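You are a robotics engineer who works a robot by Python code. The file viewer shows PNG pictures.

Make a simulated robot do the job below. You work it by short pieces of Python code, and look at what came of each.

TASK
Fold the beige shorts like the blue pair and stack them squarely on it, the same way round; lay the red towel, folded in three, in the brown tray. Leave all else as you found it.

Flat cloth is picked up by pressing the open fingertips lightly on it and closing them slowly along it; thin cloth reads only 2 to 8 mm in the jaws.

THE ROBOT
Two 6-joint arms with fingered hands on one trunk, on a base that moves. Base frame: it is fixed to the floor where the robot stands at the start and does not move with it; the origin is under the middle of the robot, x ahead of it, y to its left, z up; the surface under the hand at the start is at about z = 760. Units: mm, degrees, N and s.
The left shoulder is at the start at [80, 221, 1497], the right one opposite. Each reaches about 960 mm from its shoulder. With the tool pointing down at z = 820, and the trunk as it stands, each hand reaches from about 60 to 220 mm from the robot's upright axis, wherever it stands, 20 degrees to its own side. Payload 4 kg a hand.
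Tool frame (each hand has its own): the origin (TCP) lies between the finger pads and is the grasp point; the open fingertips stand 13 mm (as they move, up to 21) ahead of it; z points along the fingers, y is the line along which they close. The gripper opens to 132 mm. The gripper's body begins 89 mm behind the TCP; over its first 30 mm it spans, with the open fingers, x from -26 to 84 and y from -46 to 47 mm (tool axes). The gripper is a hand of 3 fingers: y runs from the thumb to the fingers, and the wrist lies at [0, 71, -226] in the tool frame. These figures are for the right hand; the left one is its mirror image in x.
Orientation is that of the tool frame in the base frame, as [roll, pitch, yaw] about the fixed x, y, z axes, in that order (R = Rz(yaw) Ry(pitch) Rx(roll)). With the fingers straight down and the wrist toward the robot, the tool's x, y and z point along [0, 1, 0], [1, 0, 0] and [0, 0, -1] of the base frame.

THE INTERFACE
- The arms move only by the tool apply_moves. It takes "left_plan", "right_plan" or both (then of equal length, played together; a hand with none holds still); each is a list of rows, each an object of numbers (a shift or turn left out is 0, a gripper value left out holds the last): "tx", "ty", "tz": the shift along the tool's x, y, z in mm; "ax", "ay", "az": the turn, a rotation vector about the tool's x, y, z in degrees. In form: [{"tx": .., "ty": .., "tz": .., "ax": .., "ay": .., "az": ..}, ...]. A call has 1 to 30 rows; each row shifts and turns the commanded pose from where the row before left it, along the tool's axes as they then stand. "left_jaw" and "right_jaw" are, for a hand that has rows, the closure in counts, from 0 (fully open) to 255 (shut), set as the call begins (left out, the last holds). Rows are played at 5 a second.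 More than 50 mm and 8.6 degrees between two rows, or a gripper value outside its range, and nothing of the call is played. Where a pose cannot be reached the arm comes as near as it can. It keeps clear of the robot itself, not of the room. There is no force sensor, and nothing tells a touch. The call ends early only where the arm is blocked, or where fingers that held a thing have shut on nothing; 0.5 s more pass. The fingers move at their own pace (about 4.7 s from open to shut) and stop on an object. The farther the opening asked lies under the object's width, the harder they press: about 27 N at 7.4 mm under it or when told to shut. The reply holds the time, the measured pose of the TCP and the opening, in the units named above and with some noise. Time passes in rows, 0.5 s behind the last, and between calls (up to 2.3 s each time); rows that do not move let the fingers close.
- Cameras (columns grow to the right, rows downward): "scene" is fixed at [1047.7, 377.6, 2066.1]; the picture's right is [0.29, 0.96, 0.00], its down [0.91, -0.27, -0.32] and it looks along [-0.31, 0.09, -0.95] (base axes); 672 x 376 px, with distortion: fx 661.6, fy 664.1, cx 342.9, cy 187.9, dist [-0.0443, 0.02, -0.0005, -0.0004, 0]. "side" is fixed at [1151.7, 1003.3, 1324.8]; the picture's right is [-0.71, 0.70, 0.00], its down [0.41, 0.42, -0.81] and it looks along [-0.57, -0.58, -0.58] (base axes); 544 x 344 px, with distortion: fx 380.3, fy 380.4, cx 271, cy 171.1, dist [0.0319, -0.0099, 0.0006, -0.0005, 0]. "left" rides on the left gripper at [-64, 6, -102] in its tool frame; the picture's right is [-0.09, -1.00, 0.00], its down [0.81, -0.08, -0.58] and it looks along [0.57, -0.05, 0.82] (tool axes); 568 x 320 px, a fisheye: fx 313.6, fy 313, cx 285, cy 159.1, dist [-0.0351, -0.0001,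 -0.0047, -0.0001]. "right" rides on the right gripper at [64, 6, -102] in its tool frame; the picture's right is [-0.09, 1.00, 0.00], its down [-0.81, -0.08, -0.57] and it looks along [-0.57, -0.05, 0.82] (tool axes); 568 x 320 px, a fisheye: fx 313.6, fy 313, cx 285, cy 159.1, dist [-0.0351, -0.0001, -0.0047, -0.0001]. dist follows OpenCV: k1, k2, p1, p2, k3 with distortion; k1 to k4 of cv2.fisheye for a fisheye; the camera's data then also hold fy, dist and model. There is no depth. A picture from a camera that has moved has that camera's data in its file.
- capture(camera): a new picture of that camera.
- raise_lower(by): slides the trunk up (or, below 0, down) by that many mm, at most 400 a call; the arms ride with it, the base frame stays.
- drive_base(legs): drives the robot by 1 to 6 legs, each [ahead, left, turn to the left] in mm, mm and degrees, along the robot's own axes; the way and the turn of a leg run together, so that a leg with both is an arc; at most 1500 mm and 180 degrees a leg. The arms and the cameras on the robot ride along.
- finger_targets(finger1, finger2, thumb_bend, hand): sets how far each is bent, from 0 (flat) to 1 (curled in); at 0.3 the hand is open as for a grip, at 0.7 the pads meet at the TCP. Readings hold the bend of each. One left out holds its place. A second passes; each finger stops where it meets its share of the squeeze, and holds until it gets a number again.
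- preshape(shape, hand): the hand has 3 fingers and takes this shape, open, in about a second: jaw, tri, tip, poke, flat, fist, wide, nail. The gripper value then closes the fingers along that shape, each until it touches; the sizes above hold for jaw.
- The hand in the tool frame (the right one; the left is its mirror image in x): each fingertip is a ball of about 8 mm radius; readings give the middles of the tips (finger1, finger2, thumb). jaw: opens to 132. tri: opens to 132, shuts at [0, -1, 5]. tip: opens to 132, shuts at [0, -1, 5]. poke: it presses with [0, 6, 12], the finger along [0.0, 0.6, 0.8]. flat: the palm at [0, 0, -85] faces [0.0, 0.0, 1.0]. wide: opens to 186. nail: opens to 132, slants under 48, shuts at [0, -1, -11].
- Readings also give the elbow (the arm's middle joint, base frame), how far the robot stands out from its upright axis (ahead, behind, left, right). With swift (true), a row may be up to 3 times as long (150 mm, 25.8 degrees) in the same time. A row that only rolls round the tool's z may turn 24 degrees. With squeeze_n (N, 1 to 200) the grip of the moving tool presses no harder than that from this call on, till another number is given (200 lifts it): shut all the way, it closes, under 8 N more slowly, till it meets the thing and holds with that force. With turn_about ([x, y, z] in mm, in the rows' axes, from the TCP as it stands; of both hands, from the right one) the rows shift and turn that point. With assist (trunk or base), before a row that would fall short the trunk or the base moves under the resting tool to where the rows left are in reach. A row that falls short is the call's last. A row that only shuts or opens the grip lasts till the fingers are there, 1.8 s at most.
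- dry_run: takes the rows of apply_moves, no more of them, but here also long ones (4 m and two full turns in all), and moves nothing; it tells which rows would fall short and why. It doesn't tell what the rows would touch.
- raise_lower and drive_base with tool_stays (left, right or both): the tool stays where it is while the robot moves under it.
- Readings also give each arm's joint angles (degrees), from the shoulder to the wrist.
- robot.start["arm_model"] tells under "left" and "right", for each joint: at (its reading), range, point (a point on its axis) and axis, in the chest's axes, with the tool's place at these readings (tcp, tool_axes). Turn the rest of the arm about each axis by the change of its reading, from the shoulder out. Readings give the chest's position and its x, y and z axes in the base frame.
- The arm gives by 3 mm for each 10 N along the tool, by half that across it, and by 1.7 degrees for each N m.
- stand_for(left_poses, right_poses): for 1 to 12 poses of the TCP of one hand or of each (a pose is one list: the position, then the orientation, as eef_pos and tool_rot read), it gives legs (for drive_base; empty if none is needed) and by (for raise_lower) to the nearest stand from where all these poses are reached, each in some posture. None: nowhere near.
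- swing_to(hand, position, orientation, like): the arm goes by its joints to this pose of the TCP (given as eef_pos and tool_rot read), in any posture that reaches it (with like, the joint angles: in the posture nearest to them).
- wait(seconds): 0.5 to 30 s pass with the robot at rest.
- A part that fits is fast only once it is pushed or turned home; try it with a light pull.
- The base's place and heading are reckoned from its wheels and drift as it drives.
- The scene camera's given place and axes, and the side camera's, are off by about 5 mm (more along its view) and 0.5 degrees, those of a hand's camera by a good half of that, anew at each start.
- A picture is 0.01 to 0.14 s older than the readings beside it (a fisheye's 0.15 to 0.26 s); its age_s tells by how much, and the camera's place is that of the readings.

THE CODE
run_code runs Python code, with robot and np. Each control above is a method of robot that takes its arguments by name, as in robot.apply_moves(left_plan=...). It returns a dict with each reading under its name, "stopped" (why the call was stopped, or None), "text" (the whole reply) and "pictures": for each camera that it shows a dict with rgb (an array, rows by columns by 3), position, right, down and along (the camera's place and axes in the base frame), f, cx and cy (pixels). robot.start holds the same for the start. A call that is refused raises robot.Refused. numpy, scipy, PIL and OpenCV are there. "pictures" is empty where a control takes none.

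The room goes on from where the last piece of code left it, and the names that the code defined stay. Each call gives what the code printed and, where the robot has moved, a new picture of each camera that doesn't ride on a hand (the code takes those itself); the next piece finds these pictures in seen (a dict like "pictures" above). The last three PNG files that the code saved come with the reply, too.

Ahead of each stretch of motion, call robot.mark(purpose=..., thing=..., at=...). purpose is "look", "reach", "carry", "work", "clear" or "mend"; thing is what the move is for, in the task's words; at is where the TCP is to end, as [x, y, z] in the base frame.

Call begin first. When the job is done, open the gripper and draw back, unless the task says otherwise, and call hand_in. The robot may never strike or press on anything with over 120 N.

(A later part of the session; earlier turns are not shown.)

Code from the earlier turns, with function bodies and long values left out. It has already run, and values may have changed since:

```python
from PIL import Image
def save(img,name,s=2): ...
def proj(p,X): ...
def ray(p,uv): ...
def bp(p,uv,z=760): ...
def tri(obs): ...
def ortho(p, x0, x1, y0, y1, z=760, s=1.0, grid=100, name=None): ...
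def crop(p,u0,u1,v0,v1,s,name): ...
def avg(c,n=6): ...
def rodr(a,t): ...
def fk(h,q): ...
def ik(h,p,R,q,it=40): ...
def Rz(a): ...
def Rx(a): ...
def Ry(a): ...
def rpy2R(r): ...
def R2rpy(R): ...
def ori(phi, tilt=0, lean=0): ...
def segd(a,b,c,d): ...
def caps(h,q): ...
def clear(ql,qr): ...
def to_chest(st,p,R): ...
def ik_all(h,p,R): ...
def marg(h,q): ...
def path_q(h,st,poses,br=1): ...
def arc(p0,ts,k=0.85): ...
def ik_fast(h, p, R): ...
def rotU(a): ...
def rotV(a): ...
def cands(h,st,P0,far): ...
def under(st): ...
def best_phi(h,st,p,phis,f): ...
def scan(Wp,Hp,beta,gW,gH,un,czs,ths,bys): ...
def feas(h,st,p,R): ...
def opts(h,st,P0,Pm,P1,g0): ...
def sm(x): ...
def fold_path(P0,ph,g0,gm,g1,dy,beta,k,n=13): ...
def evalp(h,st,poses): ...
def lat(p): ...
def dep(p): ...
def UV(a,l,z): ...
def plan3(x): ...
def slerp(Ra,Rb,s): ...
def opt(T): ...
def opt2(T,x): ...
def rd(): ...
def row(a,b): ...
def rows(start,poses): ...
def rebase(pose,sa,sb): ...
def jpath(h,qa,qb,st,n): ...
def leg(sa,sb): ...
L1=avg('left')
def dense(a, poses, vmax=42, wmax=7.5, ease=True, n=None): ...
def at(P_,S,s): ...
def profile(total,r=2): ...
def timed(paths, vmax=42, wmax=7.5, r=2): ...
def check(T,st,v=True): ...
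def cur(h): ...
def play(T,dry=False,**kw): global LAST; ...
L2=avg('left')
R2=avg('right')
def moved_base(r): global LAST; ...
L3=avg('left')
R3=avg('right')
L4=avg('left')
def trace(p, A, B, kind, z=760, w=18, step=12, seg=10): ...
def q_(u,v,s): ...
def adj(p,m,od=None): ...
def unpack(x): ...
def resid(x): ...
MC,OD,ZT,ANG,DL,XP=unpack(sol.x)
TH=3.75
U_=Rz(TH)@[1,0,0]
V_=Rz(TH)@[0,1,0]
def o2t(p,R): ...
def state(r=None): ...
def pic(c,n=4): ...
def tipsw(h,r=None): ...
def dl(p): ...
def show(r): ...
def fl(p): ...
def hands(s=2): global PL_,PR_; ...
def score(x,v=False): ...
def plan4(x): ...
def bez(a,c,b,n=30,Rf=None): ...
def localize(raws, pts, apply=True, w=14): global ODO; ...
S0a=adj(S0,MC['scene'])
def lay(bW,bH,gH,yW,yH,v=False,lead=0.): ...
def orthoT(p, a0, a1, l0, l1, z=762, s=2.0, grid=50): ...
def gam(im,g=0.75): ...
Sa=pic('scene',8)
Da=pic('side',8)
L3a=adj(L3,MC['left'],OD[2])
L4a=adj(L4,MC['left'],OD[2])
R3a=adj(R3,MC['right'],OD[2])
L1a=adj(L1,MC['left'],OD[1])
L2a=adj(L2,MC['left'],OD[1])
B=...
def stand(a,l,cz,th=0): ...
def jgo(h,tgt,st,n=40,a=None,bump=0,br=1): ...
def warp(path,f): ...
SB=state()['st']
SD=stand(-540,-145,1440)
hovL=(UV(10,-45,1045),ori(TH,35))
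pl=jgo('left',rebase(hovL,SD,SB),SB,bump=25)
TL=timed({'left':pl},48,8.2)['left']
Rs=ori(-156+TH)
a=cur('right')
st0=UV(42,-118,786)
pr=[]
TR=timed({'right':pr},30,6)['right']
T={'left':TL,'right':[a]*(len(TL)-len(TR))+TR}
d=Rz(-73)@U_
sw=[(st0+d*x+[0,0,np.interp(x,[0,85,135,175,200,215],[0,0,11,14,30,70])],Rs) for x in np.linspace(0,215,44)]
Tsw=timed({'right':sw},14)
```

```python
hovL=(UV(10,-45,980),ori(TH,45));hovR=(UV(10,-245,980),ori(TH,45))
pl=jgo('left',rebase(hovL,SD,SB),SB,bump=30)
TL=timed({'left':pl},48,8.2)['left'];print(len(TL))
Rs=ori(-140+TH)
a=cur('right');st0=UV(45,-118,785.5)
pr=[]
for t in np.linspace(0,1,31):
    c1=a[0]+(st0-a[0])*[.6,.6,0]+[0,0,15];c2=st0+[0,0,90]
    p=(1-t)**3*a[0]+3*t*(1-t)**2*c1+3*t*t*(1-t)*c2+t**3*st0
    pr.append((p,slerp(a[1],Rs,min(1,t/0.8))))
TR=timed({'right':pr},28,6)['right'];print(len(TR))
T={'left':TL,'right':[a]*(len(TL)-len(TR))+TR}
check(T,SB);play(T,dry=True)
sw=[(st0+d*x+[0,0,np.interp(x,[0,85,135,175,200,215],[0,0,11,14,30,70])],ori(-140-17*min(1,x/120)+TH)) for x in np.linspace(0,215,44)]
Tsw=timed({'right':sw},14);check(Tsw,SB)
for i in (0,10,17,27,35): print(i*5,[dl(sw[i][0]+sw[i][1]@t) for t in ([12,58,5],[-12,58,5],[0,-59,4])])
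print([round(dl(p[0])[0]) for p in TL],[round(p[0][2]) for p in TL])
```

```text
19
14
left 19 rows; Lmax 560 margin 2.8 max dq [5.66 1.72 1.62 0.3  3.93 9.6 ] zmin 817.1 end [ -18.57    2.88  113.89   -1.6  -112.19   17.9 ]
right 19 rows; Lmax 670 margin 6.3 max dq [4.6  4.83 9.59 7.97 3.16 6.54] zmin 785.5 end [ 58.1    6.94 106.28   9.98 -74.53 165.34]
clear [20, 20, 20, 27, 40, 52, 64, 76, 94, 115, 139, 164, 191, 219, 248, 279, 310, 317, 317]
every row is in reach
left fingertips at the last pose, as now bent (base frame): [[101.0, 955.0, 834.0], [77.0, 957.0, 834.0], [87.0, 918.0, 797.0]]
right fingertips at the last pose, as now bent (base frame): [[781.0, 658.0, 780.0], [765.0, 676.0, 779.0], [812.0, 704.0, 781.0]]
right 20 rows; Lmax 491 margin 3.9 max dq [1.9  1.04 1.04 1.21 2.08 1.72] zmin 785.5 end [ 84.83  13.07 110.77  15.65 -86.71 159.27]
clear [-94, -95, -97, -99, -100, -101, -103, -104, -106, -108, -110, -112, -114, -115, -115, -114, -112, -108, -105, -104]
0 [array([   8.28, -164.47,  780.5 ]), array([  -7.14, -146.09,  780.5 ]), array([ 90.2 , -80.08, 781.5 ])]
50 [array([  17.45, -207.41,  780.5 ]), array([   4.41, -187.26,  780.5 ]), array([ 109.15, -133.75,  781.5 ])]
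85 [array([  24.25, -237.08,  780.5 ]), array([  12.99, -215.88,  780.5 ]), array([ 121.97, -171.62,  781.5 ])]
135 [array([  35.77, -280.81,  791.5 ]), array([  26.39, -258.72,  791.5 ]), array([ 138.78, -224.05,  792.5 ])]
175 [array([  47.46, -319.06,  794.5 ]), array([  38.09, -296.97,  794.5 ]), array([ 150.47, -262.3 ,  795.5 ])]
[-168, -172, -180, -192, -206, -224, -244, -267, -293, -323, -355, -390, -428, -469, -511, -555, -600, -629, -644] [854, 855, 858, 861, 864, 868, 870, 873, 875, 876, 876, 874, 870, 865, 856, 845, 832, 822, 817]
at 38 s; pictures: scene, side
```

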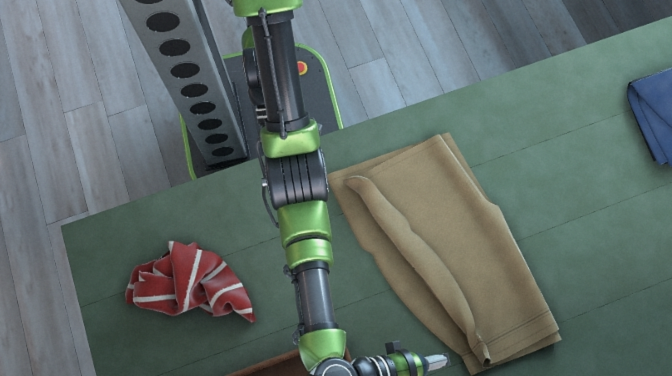

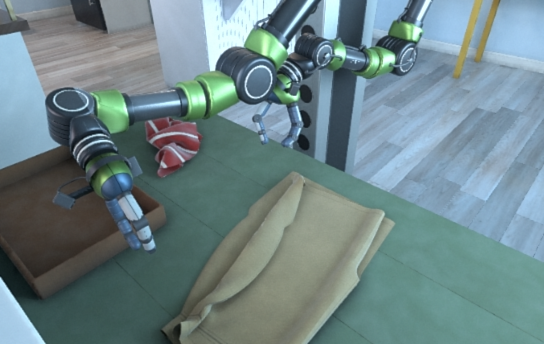

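```python
robot.mark(purpose='mend',thing='beige shorts',at=fl(st0))
play(T,left_jaw=120,right_jaw=62)
hands()
```

```text
t 43.0 stopped None stand [ 151.09  379.89   86.54 1277.1 ]
  left pos [ 82.98 933.46 818.5 ] dl [-645.35  169.03  818.5 ] err [-1.53 -1.47  1.4 ] gap 69.5 bend [0.49, 0.49, 0.49] 
     tips [[-11.6, 41.6, 4.4], [12.1, 42.0, 5.2], [0.7, -44.0, 3.3]] tipz [844.84 844.6  785.  ] q [ -19.     2.8  114.7   -1.9 -112.6   18.4]
  right pos [790.01 693.52 784.8 ] dl [  44.48 -116.64  784.8 ] err [-0.61  1.32 -0.7 ] gap 100.5 bend [0.4, 0.4, 0.39] 
     tips [[12.1, 58.1, 5.6], [-11.8, 58.2, 5.4], [-0.4, -58.6, 4.0]] tipz [779.24 779.36 780.8 ] q [ 58.2   7.2 106.3  10.1 -74.6 165.2]
at 43 s; pictures: scene, side, left.png, right.png
```

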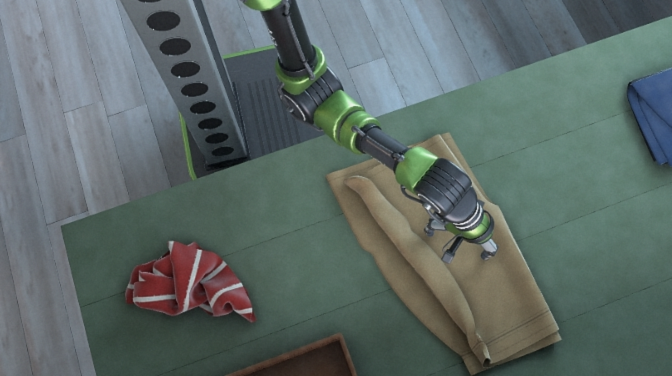

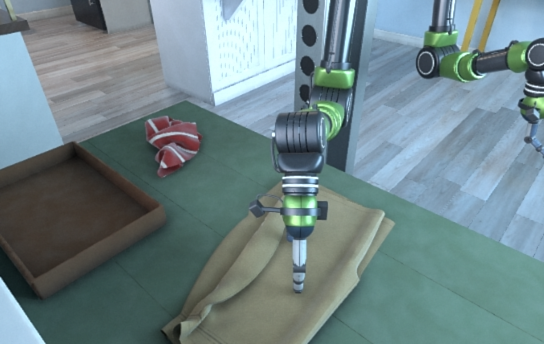

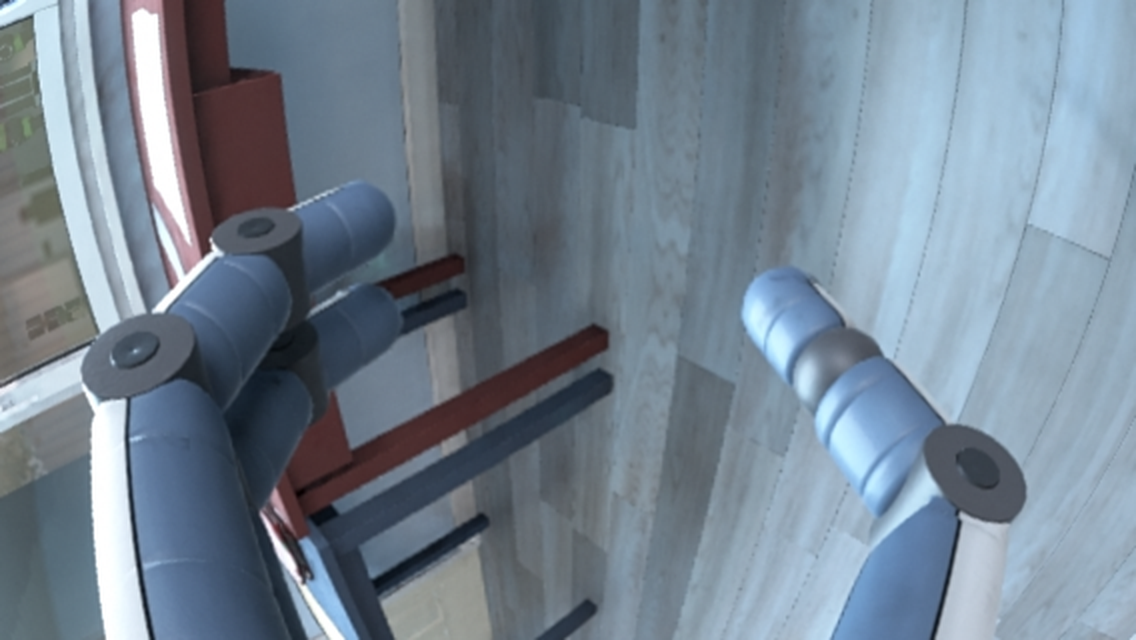

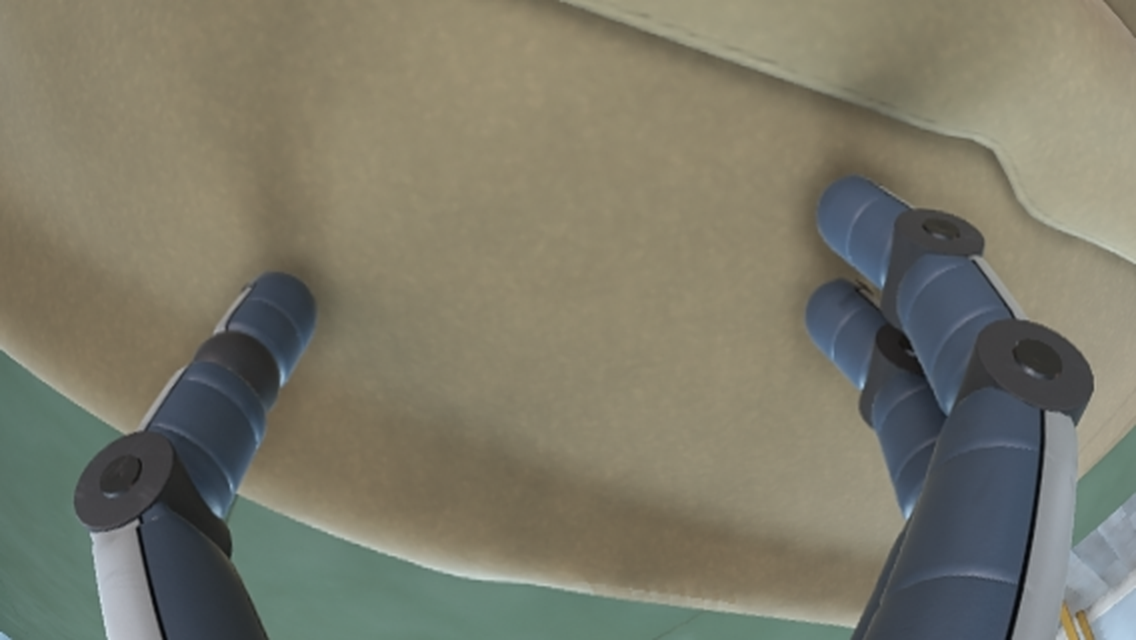

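```python
X,e=tri([(PR_,q_(990,148,2)),(Sa,q_(455,543,4.5)+[310,110]),(Da,q_(618,428,4)+[130,120])]);print(dl(X),e)
X,e=tri([(PR_,q_(1030,214,2)),(Sa,q_(440,503,4.5)+[310,110]),(Da,q_(648,412,4)+[130,120])]);print(dl(X),e)
```

```text
[ -13.57 -195.6   776.31] [2.9, 1.1, 2.3]
[ -34.72 -193.87  775.61] [1.8, 2.3, 1.1]
at 43 s; pictures: none, as the robot has not moved
```

```python
robot.mark(purpose='mend',thing='beige shorts',at=fl(Tsw['right'][-1][0]))
play(Tsw)
def look(a0=-230,a1=320,l0=-360,l1=50,z=775,s=2):
    global Sa,Da
    Sa=pic('scene',6);Da=pic('side',6)
    Image.fromarray(np.hstack([gam(orthoT(Sa,a0,a1,l0,l1,z,s)),orthoT(Da,a0,a1,l0,l1,z,s)])).save('o1.png')
hands();look()
```

```text
t 47.5 stopped None stand [ 151.09  379.89   86.54 1277.1 ]
  left pos [ 82.57 933.56 818.8 ] dl [-645.74  169.15  818.8 ] err [-1.93 -1.37  1.7 ] gap 69.5 bend [0.49, 0.49, 0.49] 
     tips [[-11.6, 41.6, 4.4], [12.1, 42.0, 5.2], [0.7, -44.0, 3.3]] tipz [845.14 844.9  785.3 ] q [ -18.8    2.8  114.7   -1.9 -112.6   18.3]
  right pos [866.71 491.88 855.3 ] dl [ 107.82 -322.86  855.3 ] err [-0.09  0.74 -0.2 ] gap 100.5 bend [0.4, 0.4, 0.39] 
     tips [[12.1, 58.1, 5.6], [-11.8, 58.2, 5.4], [-0.4, -58.6, 4.0]] tipz [849.78 850.02 851.2 ] q [ 85.   13.6 110.6  15.9 -87.1 159.5]
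at 47 s; pictures: scene, side, left.png, right.png, o1.png
```

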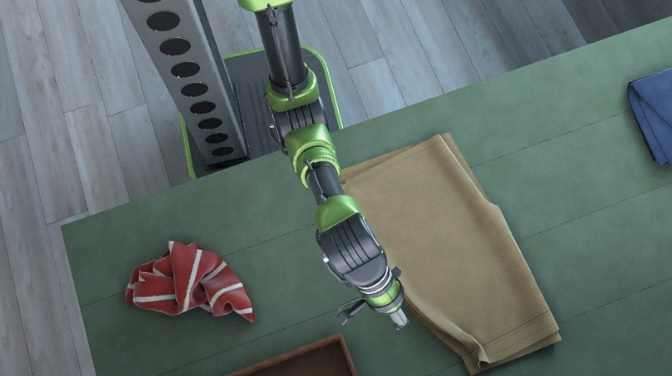

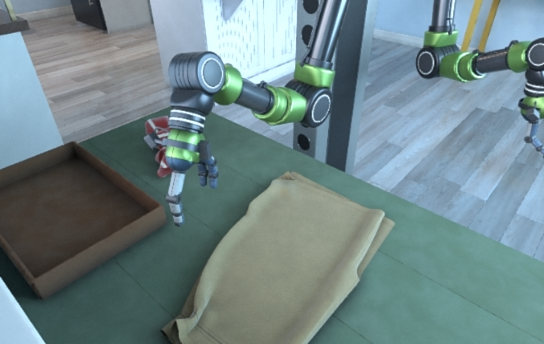

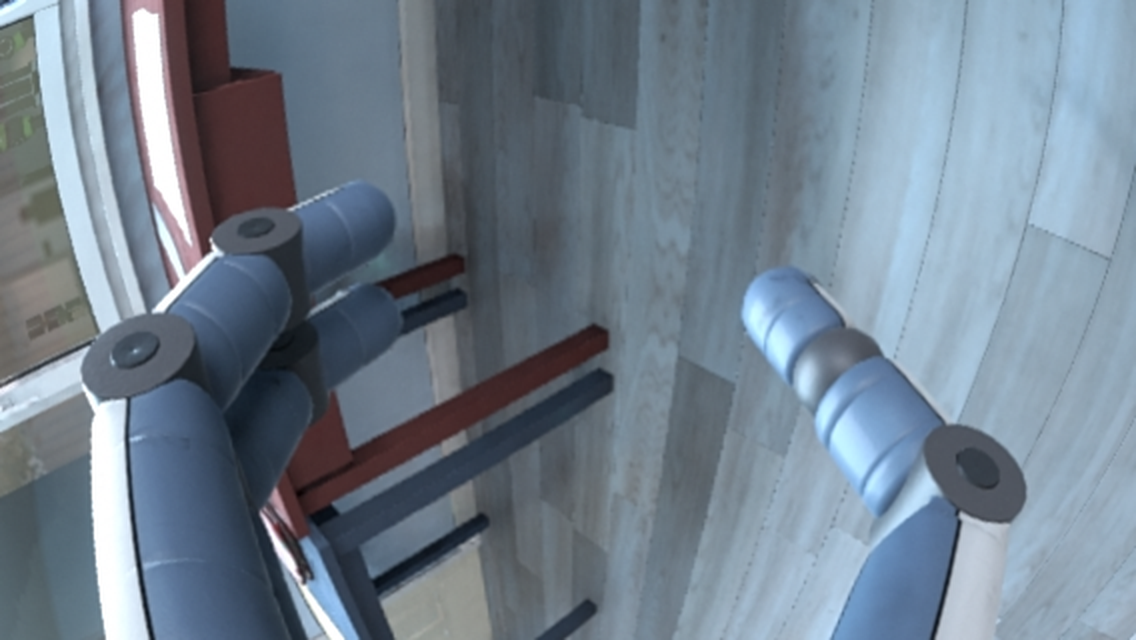

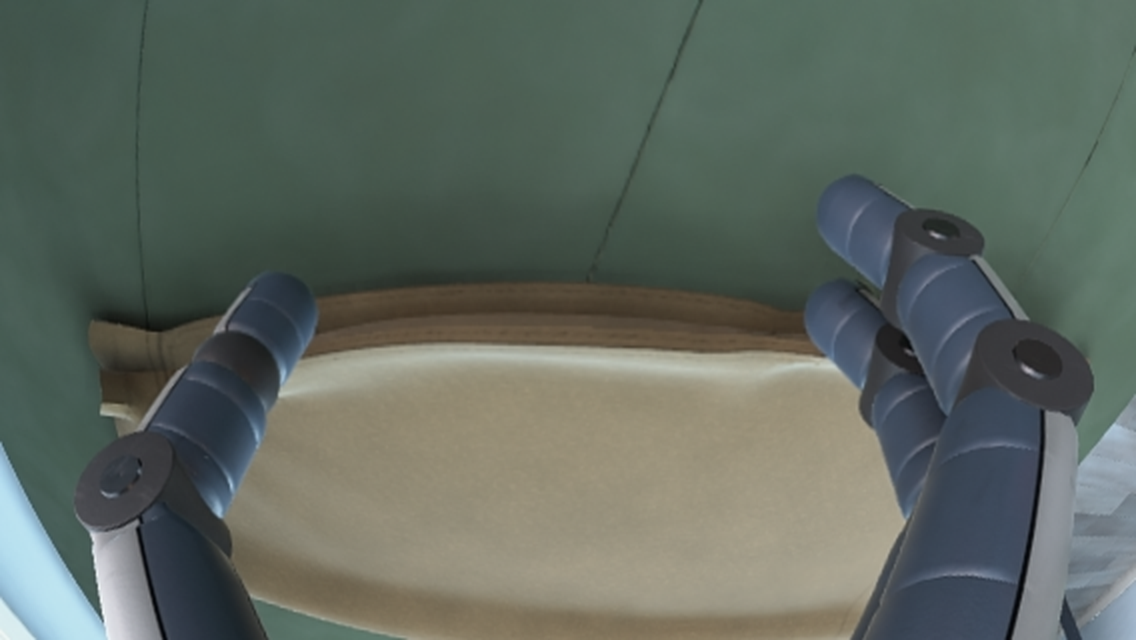

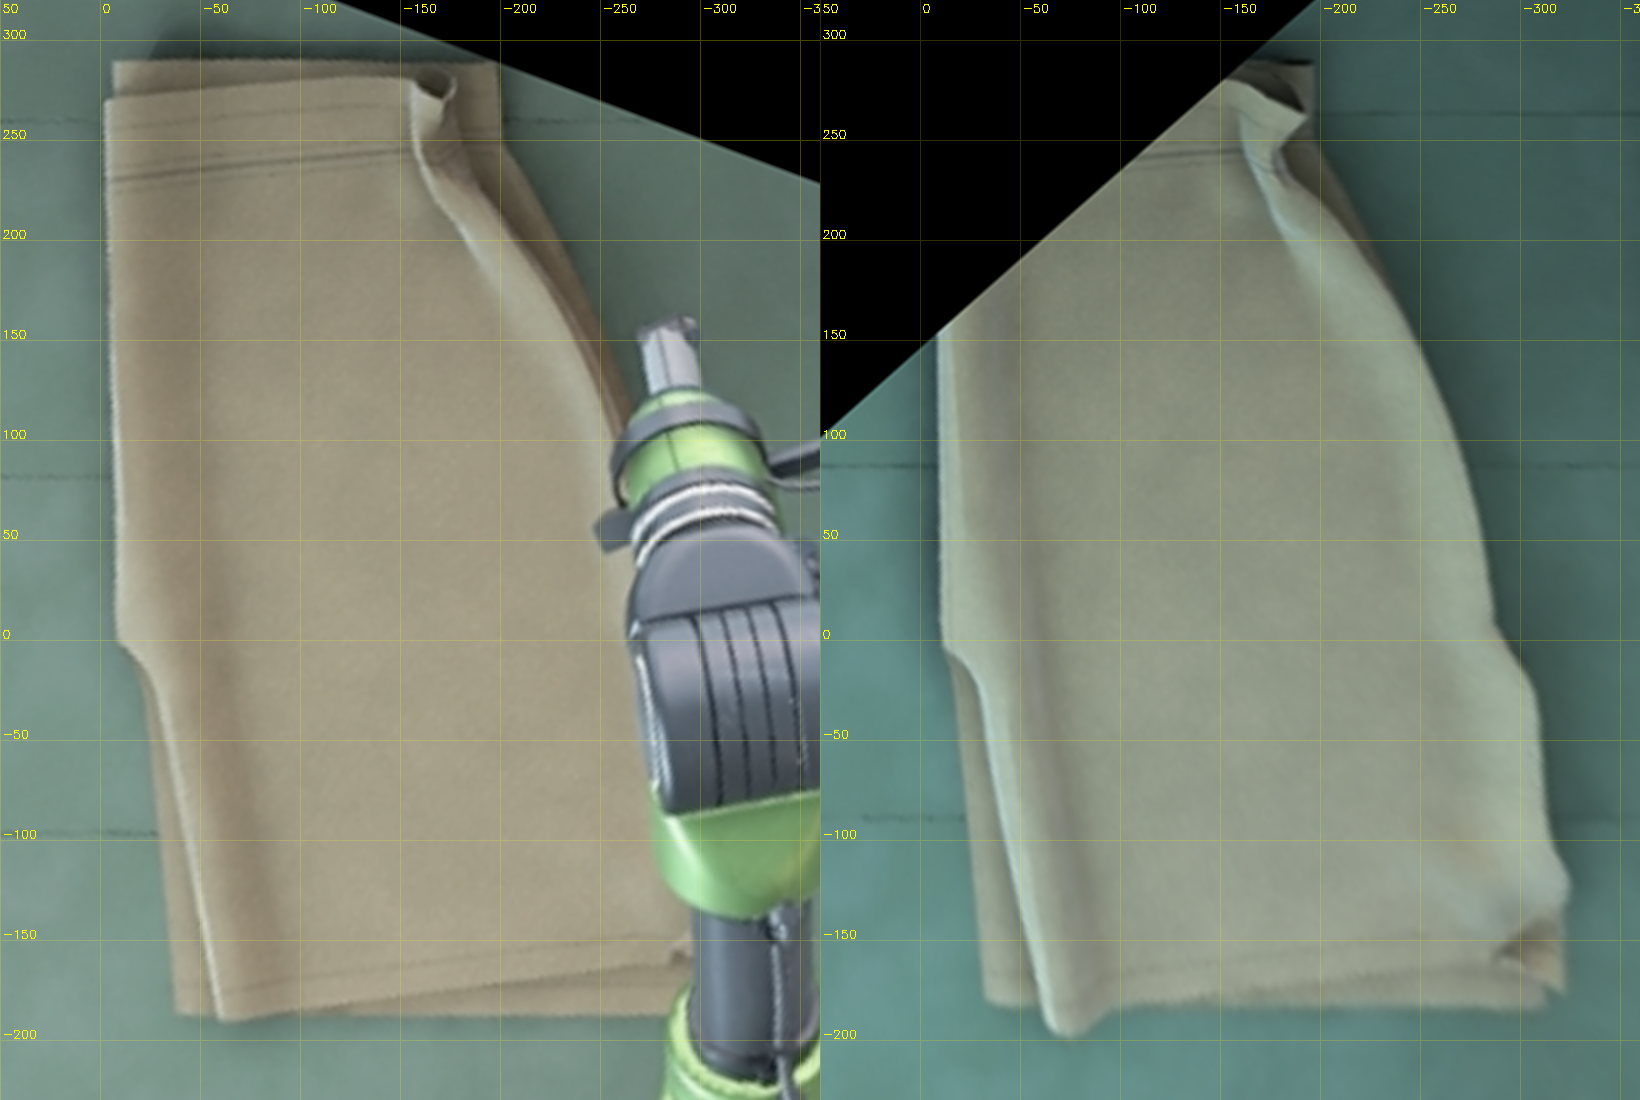

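```python
crop(Da,250,330,160,220,12,'c.png');crop(Da,150,250,270,344,10,'d.png');crop(Sa,315,375,150,210,12,'e.png')
```

```text
at 47 s; pictures: c.png, d.png, e.png
```

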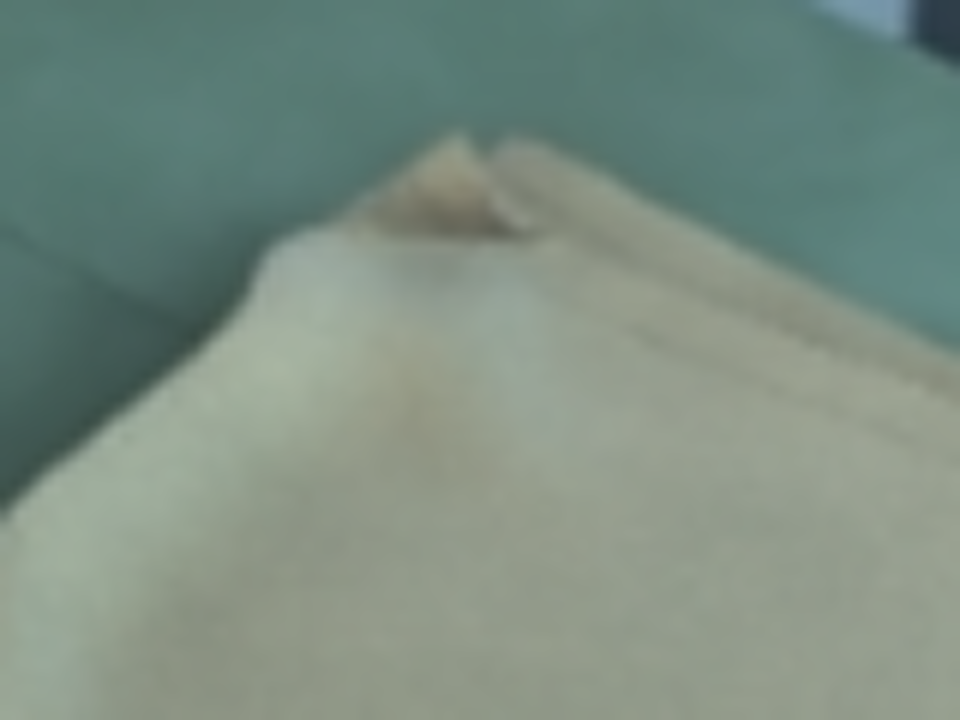

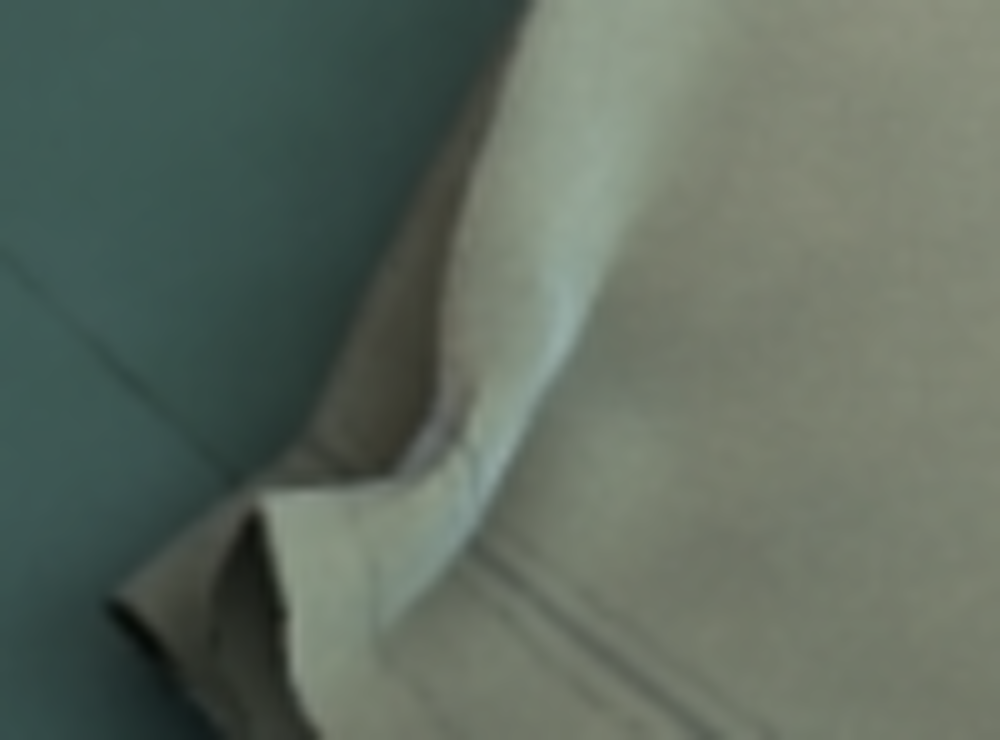

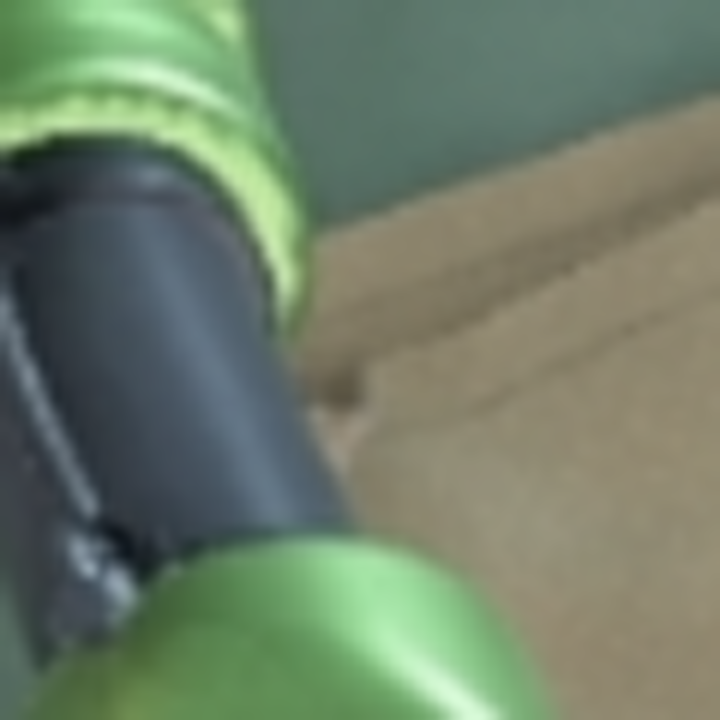

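```python
def bez3(a,c1,c2,b,n=30,Rf=lambda t:t):
    return [((1-t)**3*a[0]+3*t*(1-t)**2*np.array(c1)+3*t*t*(1-t)*np.array(c2)+t**3*b[0],slerp(a[1],b[1],float(np.clip(Rf(t),0,1)))) for t in np.linspace(0,1,n+1)]
a=cur('right');Rs=ori(-158+TH);st0=UV(246,-112,790)
p1=bez3(a,a[0]+(st0-a[0])*[.5,.5,0],st0+[0,0,75]+25*V_,(st0,Rs))
T1=timed({'right':p1},30,6)['right']
d=Rz(-84)@U_
sw=[(st0+d*x+[0,0,np.interp(x,[0,95,112,125],[0,0,12,60])],Rs) for x in np.linspace(0,125,51)]
T2=timed({'right':sw},12)['right']
T={'right':T1+T2};check(T,SB)
print([dl(sw[20][0]+Rs@t) for t in ([12,23,5],[-12,23,5],[0,-24,4])])
a_={h+'_plan':rows(cur(h),T[h][:30]) for h in T};txt=robot.dry_run(**a_)['text'];print(txt)
if txt.startswith('every row') and len(T['right'])<=30:
    robot.mark(purpose='mend',thing='beige shorts',at=fl(T['right'][-1][0]))
    play(T,right_jaw=197);hands();look()
```

```text
right 28 rows; Lmax 653 margin -5.1 max dq [3.05 3.   7.51 1.91 5.12 2.36] zmin 790.0 end [ 75.57  35.26  74.6    9.81 -71.08 165.23]
clear [317, 317, 317, 317, 317, 317, 317, 317, 317, 317, 317, 317, 317, 317, 317, 317, 317, 317, 317, 317, 317, 317, 317, 317, 317, 317, 317, 317]
[array([ 234.4 , -181.47,  785.  ]), array([ 225.41, -159.22,  785.  ]), array([ 273.48, -152.74,  786.  ])]
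right hand would fall short: row 8, 9 (row 8: joint 6 at its end (1 is at the shoulder); short by 11.0 mm and 1.0 degrees; another posture of the arm reaches the last pose; with assist the robot looks for a place from which the rows are in reach)
right fingertips at the last pose, as now bent (base frame): [[964.0, 542.0, 844.0], [954.0, 563.0, 845.0], [1065.0, 602.0, 846.0]]
at 47 s; pictures: scene, side
```

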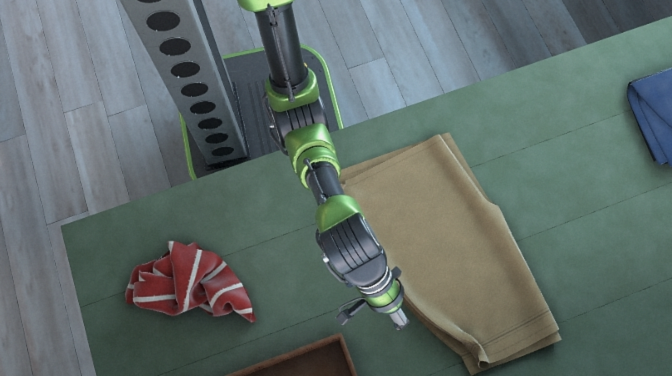

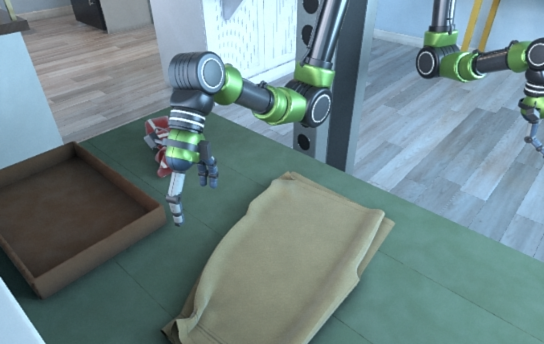

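```python
def go(T,purpose,thing,at_=None,force=False,**kw):
    n=len(list(T.values())[0])
    k=max(1,int(np.ceil(n/30)))
    a_={h+'_plan':rows(cur(h),T[h][k-1::k][:-1]+[T[h][-1]] if k>1 else T[h]) for h in T};txt=robot.dry_run(**a_)['text']
    if not txt.startswith('every row') and not force: print('NOT PLAYED',txt); return False
    robot.mark(purpose=purpose,thing=thing,at=fl(at_ if at_ is not None else list(T.values())[0][-1][0]))
    play(T,**kw); return True
Rs=ori(-146+TH);st0=UV(248,-112,790)
p1=bez3(a,a[0]+(st0-a[0])*[.5,.5,0],st0+[0,0,75]+15*V_,(st0,Rs),Rf=lambda t:t/0.6)
T1=timed({'right':p1},30,6)['right']
sw=[(st0+d*x+[0,0,np.interp(x,[0,100,117,130],[0,0,12,60])],ori(-146-12*min(1,x/70)+TH)) for x in np.linspace(0,130,51)]
T2=timed({'right':sw},12)['right']
T={'right':T1+T2};check(T,SB)
if go(T,'mend','beige shorts',right_jaw=197): hands();look()
```

```text
right 29 rows; Lmax 657 margin 2.9 max dq [2.79 3.03 7.44 0.83 5.15 1.31] zmin 790.0 end [ 76.09  35.57  74.05  10.16 -70.93 164.69]
clear [317, 317, 317, 317, 317, 317, 317, 317, 317, 317, 317, 317, 317, 317, 317, 317, 317, 317, 317, 317, 317, 317, 317, 317, 317, 317, 317, 317, 317]
t 53.6 stopped None stand [ 151.09  379.89   86.54 1277.1 ]
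  left pos [ 82.67 933.56 818.9 ] dl [-645.65  169.15  818.9 ] err [-1.83 -1.37  1.8 ] gap 69.5 bend [0.49, 0.49, 0.49] 
     tips [[-11.6, 41.6, 4.4], [12.1, 42.0, 5.2], [0.7, -44.0, 3.3]] tipz [845.24 845.   785.4 ] q [ -18.8    2.8  114.7   -1.9 -112.6   18.3]
  right pos [1014.34  584.09  849.7 ] dl [ 261.17 -240.51  849.7 ] err [-0.47  0.75 -0.3 ] gap 30.0 bend [0.61, 0.61, 0.61] 
     tips [[12.2, 22.4, 5.2], [-12.2, 23.6, 4.6], [0.3, -24.6, 3.5]] tipz [844.6  845.16 846.11] q [ 76.2  35.9  74.1  10.2 -71.4 164.8]
at 54 s; pictures: scene, side, left.png, right.png, o1.png
```

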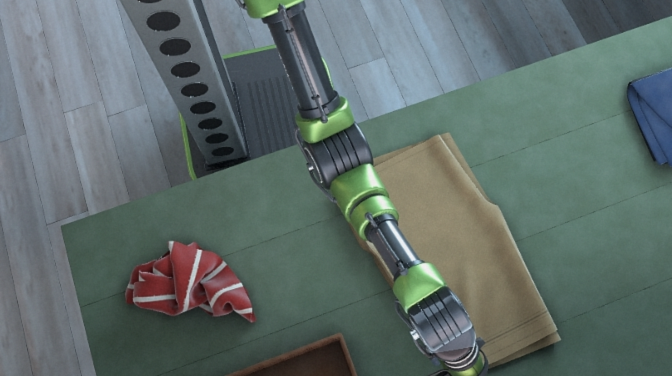

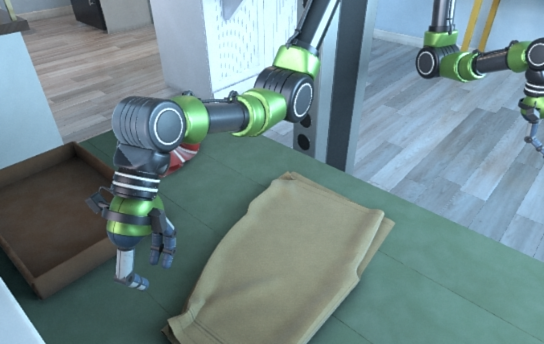

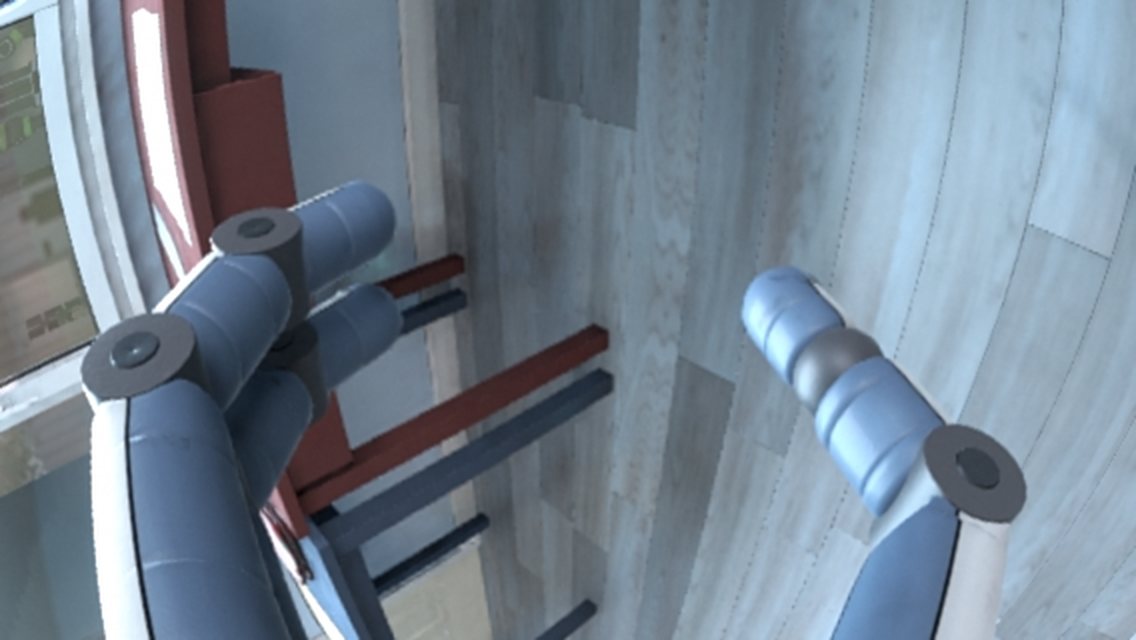

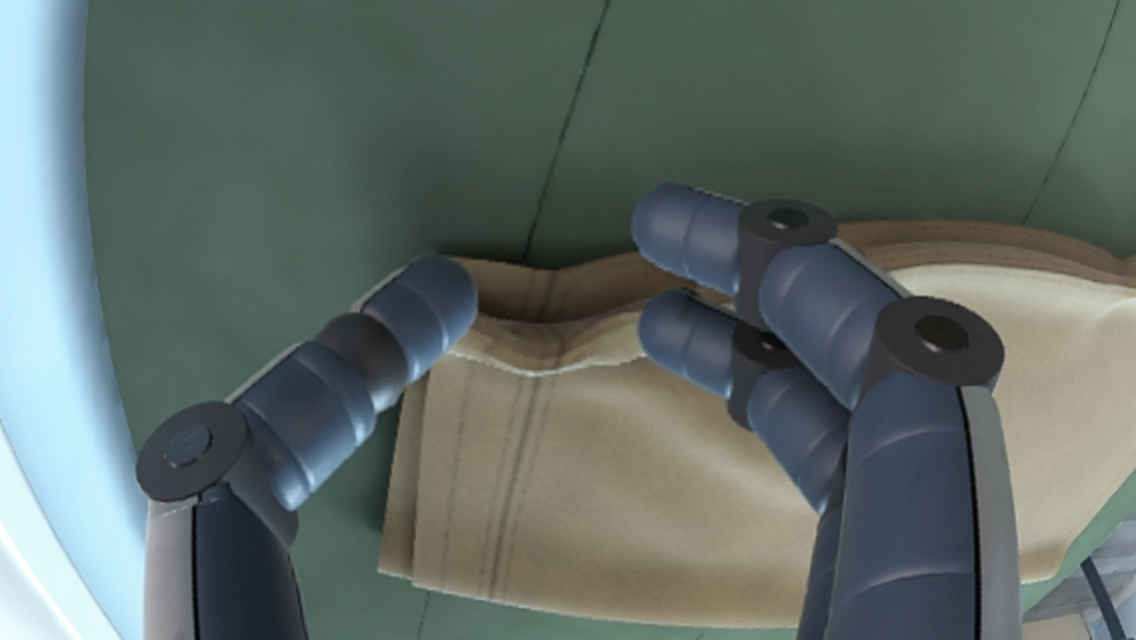

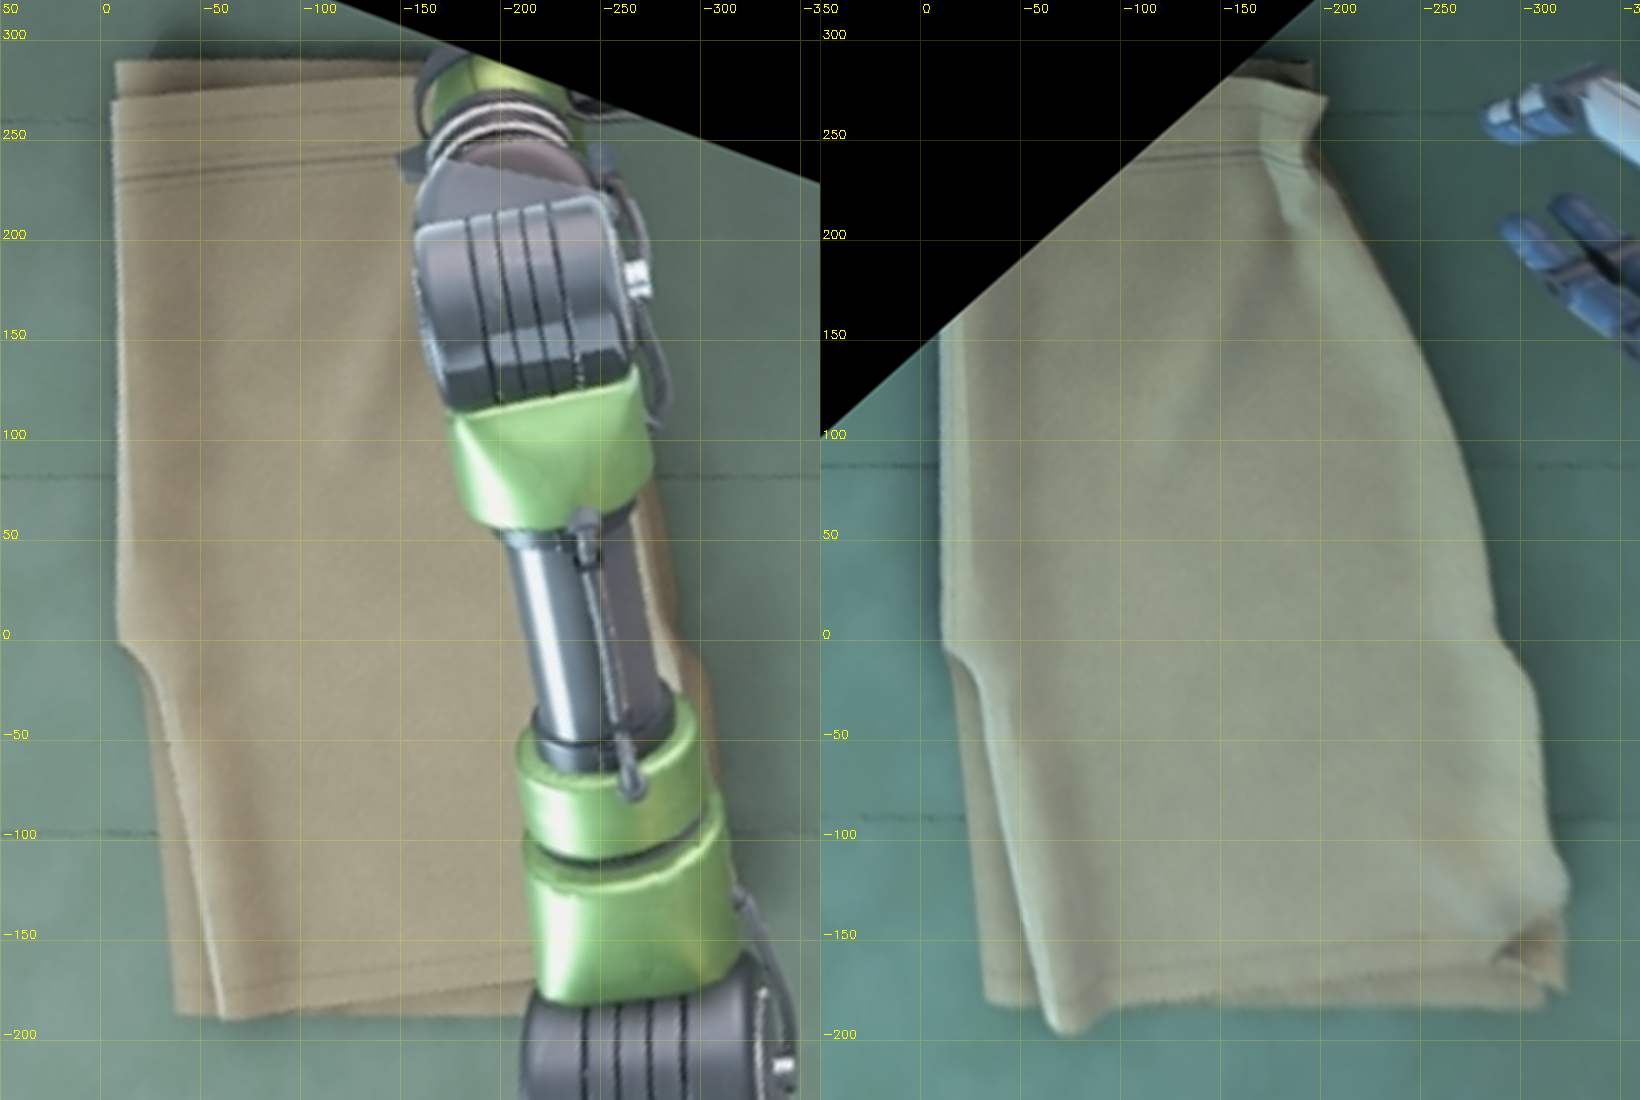

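```python
robot.mark(purpose='reach',thing='beige shorts',at=fl(UV(18,-245,777)))
moved_base(robot.raise_lower(by=163))
SB=state()['st']
pr=jgo('right',rebase(hovR,SD,SB),SB)
T=timed({'right':pr},48,8.3);check(T,SB)
if go(T,'reach','beige shorts',at_=UV(18,-245,777),right_jaw=120): hands();look()
```

```text
t 56.2 stopped None stand [ 151.09  379.89   86.54 1440.2 ]
  left pos [ 83.07 933.96 981.3 ] dl [-645.22  169.52  981.3 ] err [-1.83 -1.37  1.8 ] gap 69.5 bend [0.49, 0.49, 0.49] 
     tips [[-11.6, 41.6, 4.4], [12.1, 42.0, 5.2], [0.7, -44.0, 3.3]] tipz [1007.64 1007.4   947.8 ] q [ -18.8    2.8  114.6   -1.9 -112.5   18.3]
  right pos [1015.34  584.2  1011.5 ] dl [ 262.17 -240.46 1011.5 ] err [-0.47  0.75 -0.3 ] gap 30.0 bend [0.61, 0.61, 0.61] 
     tips [[12.2, 22.4, 5.2], [-12.2, 23.6, 4.6], [0.3, -24.6, 3.5]] tipz [1006.44 1007.   1007.87] q [ 76.2  36.   73.8  10.2 -71.2 164.8]
right 31 rows; Lmax 618 margin 2.7 max dq [3.3  1.15 1.43 0.42 1.46 5.12] zmin 980.2 end [ -18.52    2.89  113.95   -1.7  -112.29   17.82]
clear [317, 317, 317, 317, 317, 317, 317, 317, 317, 317, 317, 317, 317, 310, 303, 297, 291, 283, 269, 253, 232, 205, 179, 153, 128, 103, 79, 56, 31, 12, 4]
t 64.1 stopped None stand [ 151.09  379.89   86.54 1440.2 ]
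  left pos [ 81.77 933.95 981.9 ] dl [-646.52  169.59  981.9 ] err [-3.13 -1.39  2.4 ] gap 69.5 bend [0.49, 0.49, 0.49] 
     tips [[-11.6, 41.6, 4.4], [12.1, 42.0, 5.2], [0.7, -44.0, 3.3]] tipz [1008.24 1008.    948.4 ] q [ -18.9    2.8  114.8   -1.9 -112.6   18.4]
  right pos [283.41 924.33 980.2 ] dl [-445.94  146.81  980.2 ] err [-0.73  1.49  0.  ] gap 69.2 bend [0.49, 0.49, 0.49] 
     tips [[12.2, 42.9, 4.9], [-12.3, 43.9, 4.9], [-0.5, -44.3, 3.5]] tipz [1007.21 1007.88  946.3 ] q [ -18.3    2.8  114.4   -1.7 -112.1   17.8]
at 64 s; pictures: scene, side, left.png, right.png, o1.png
```

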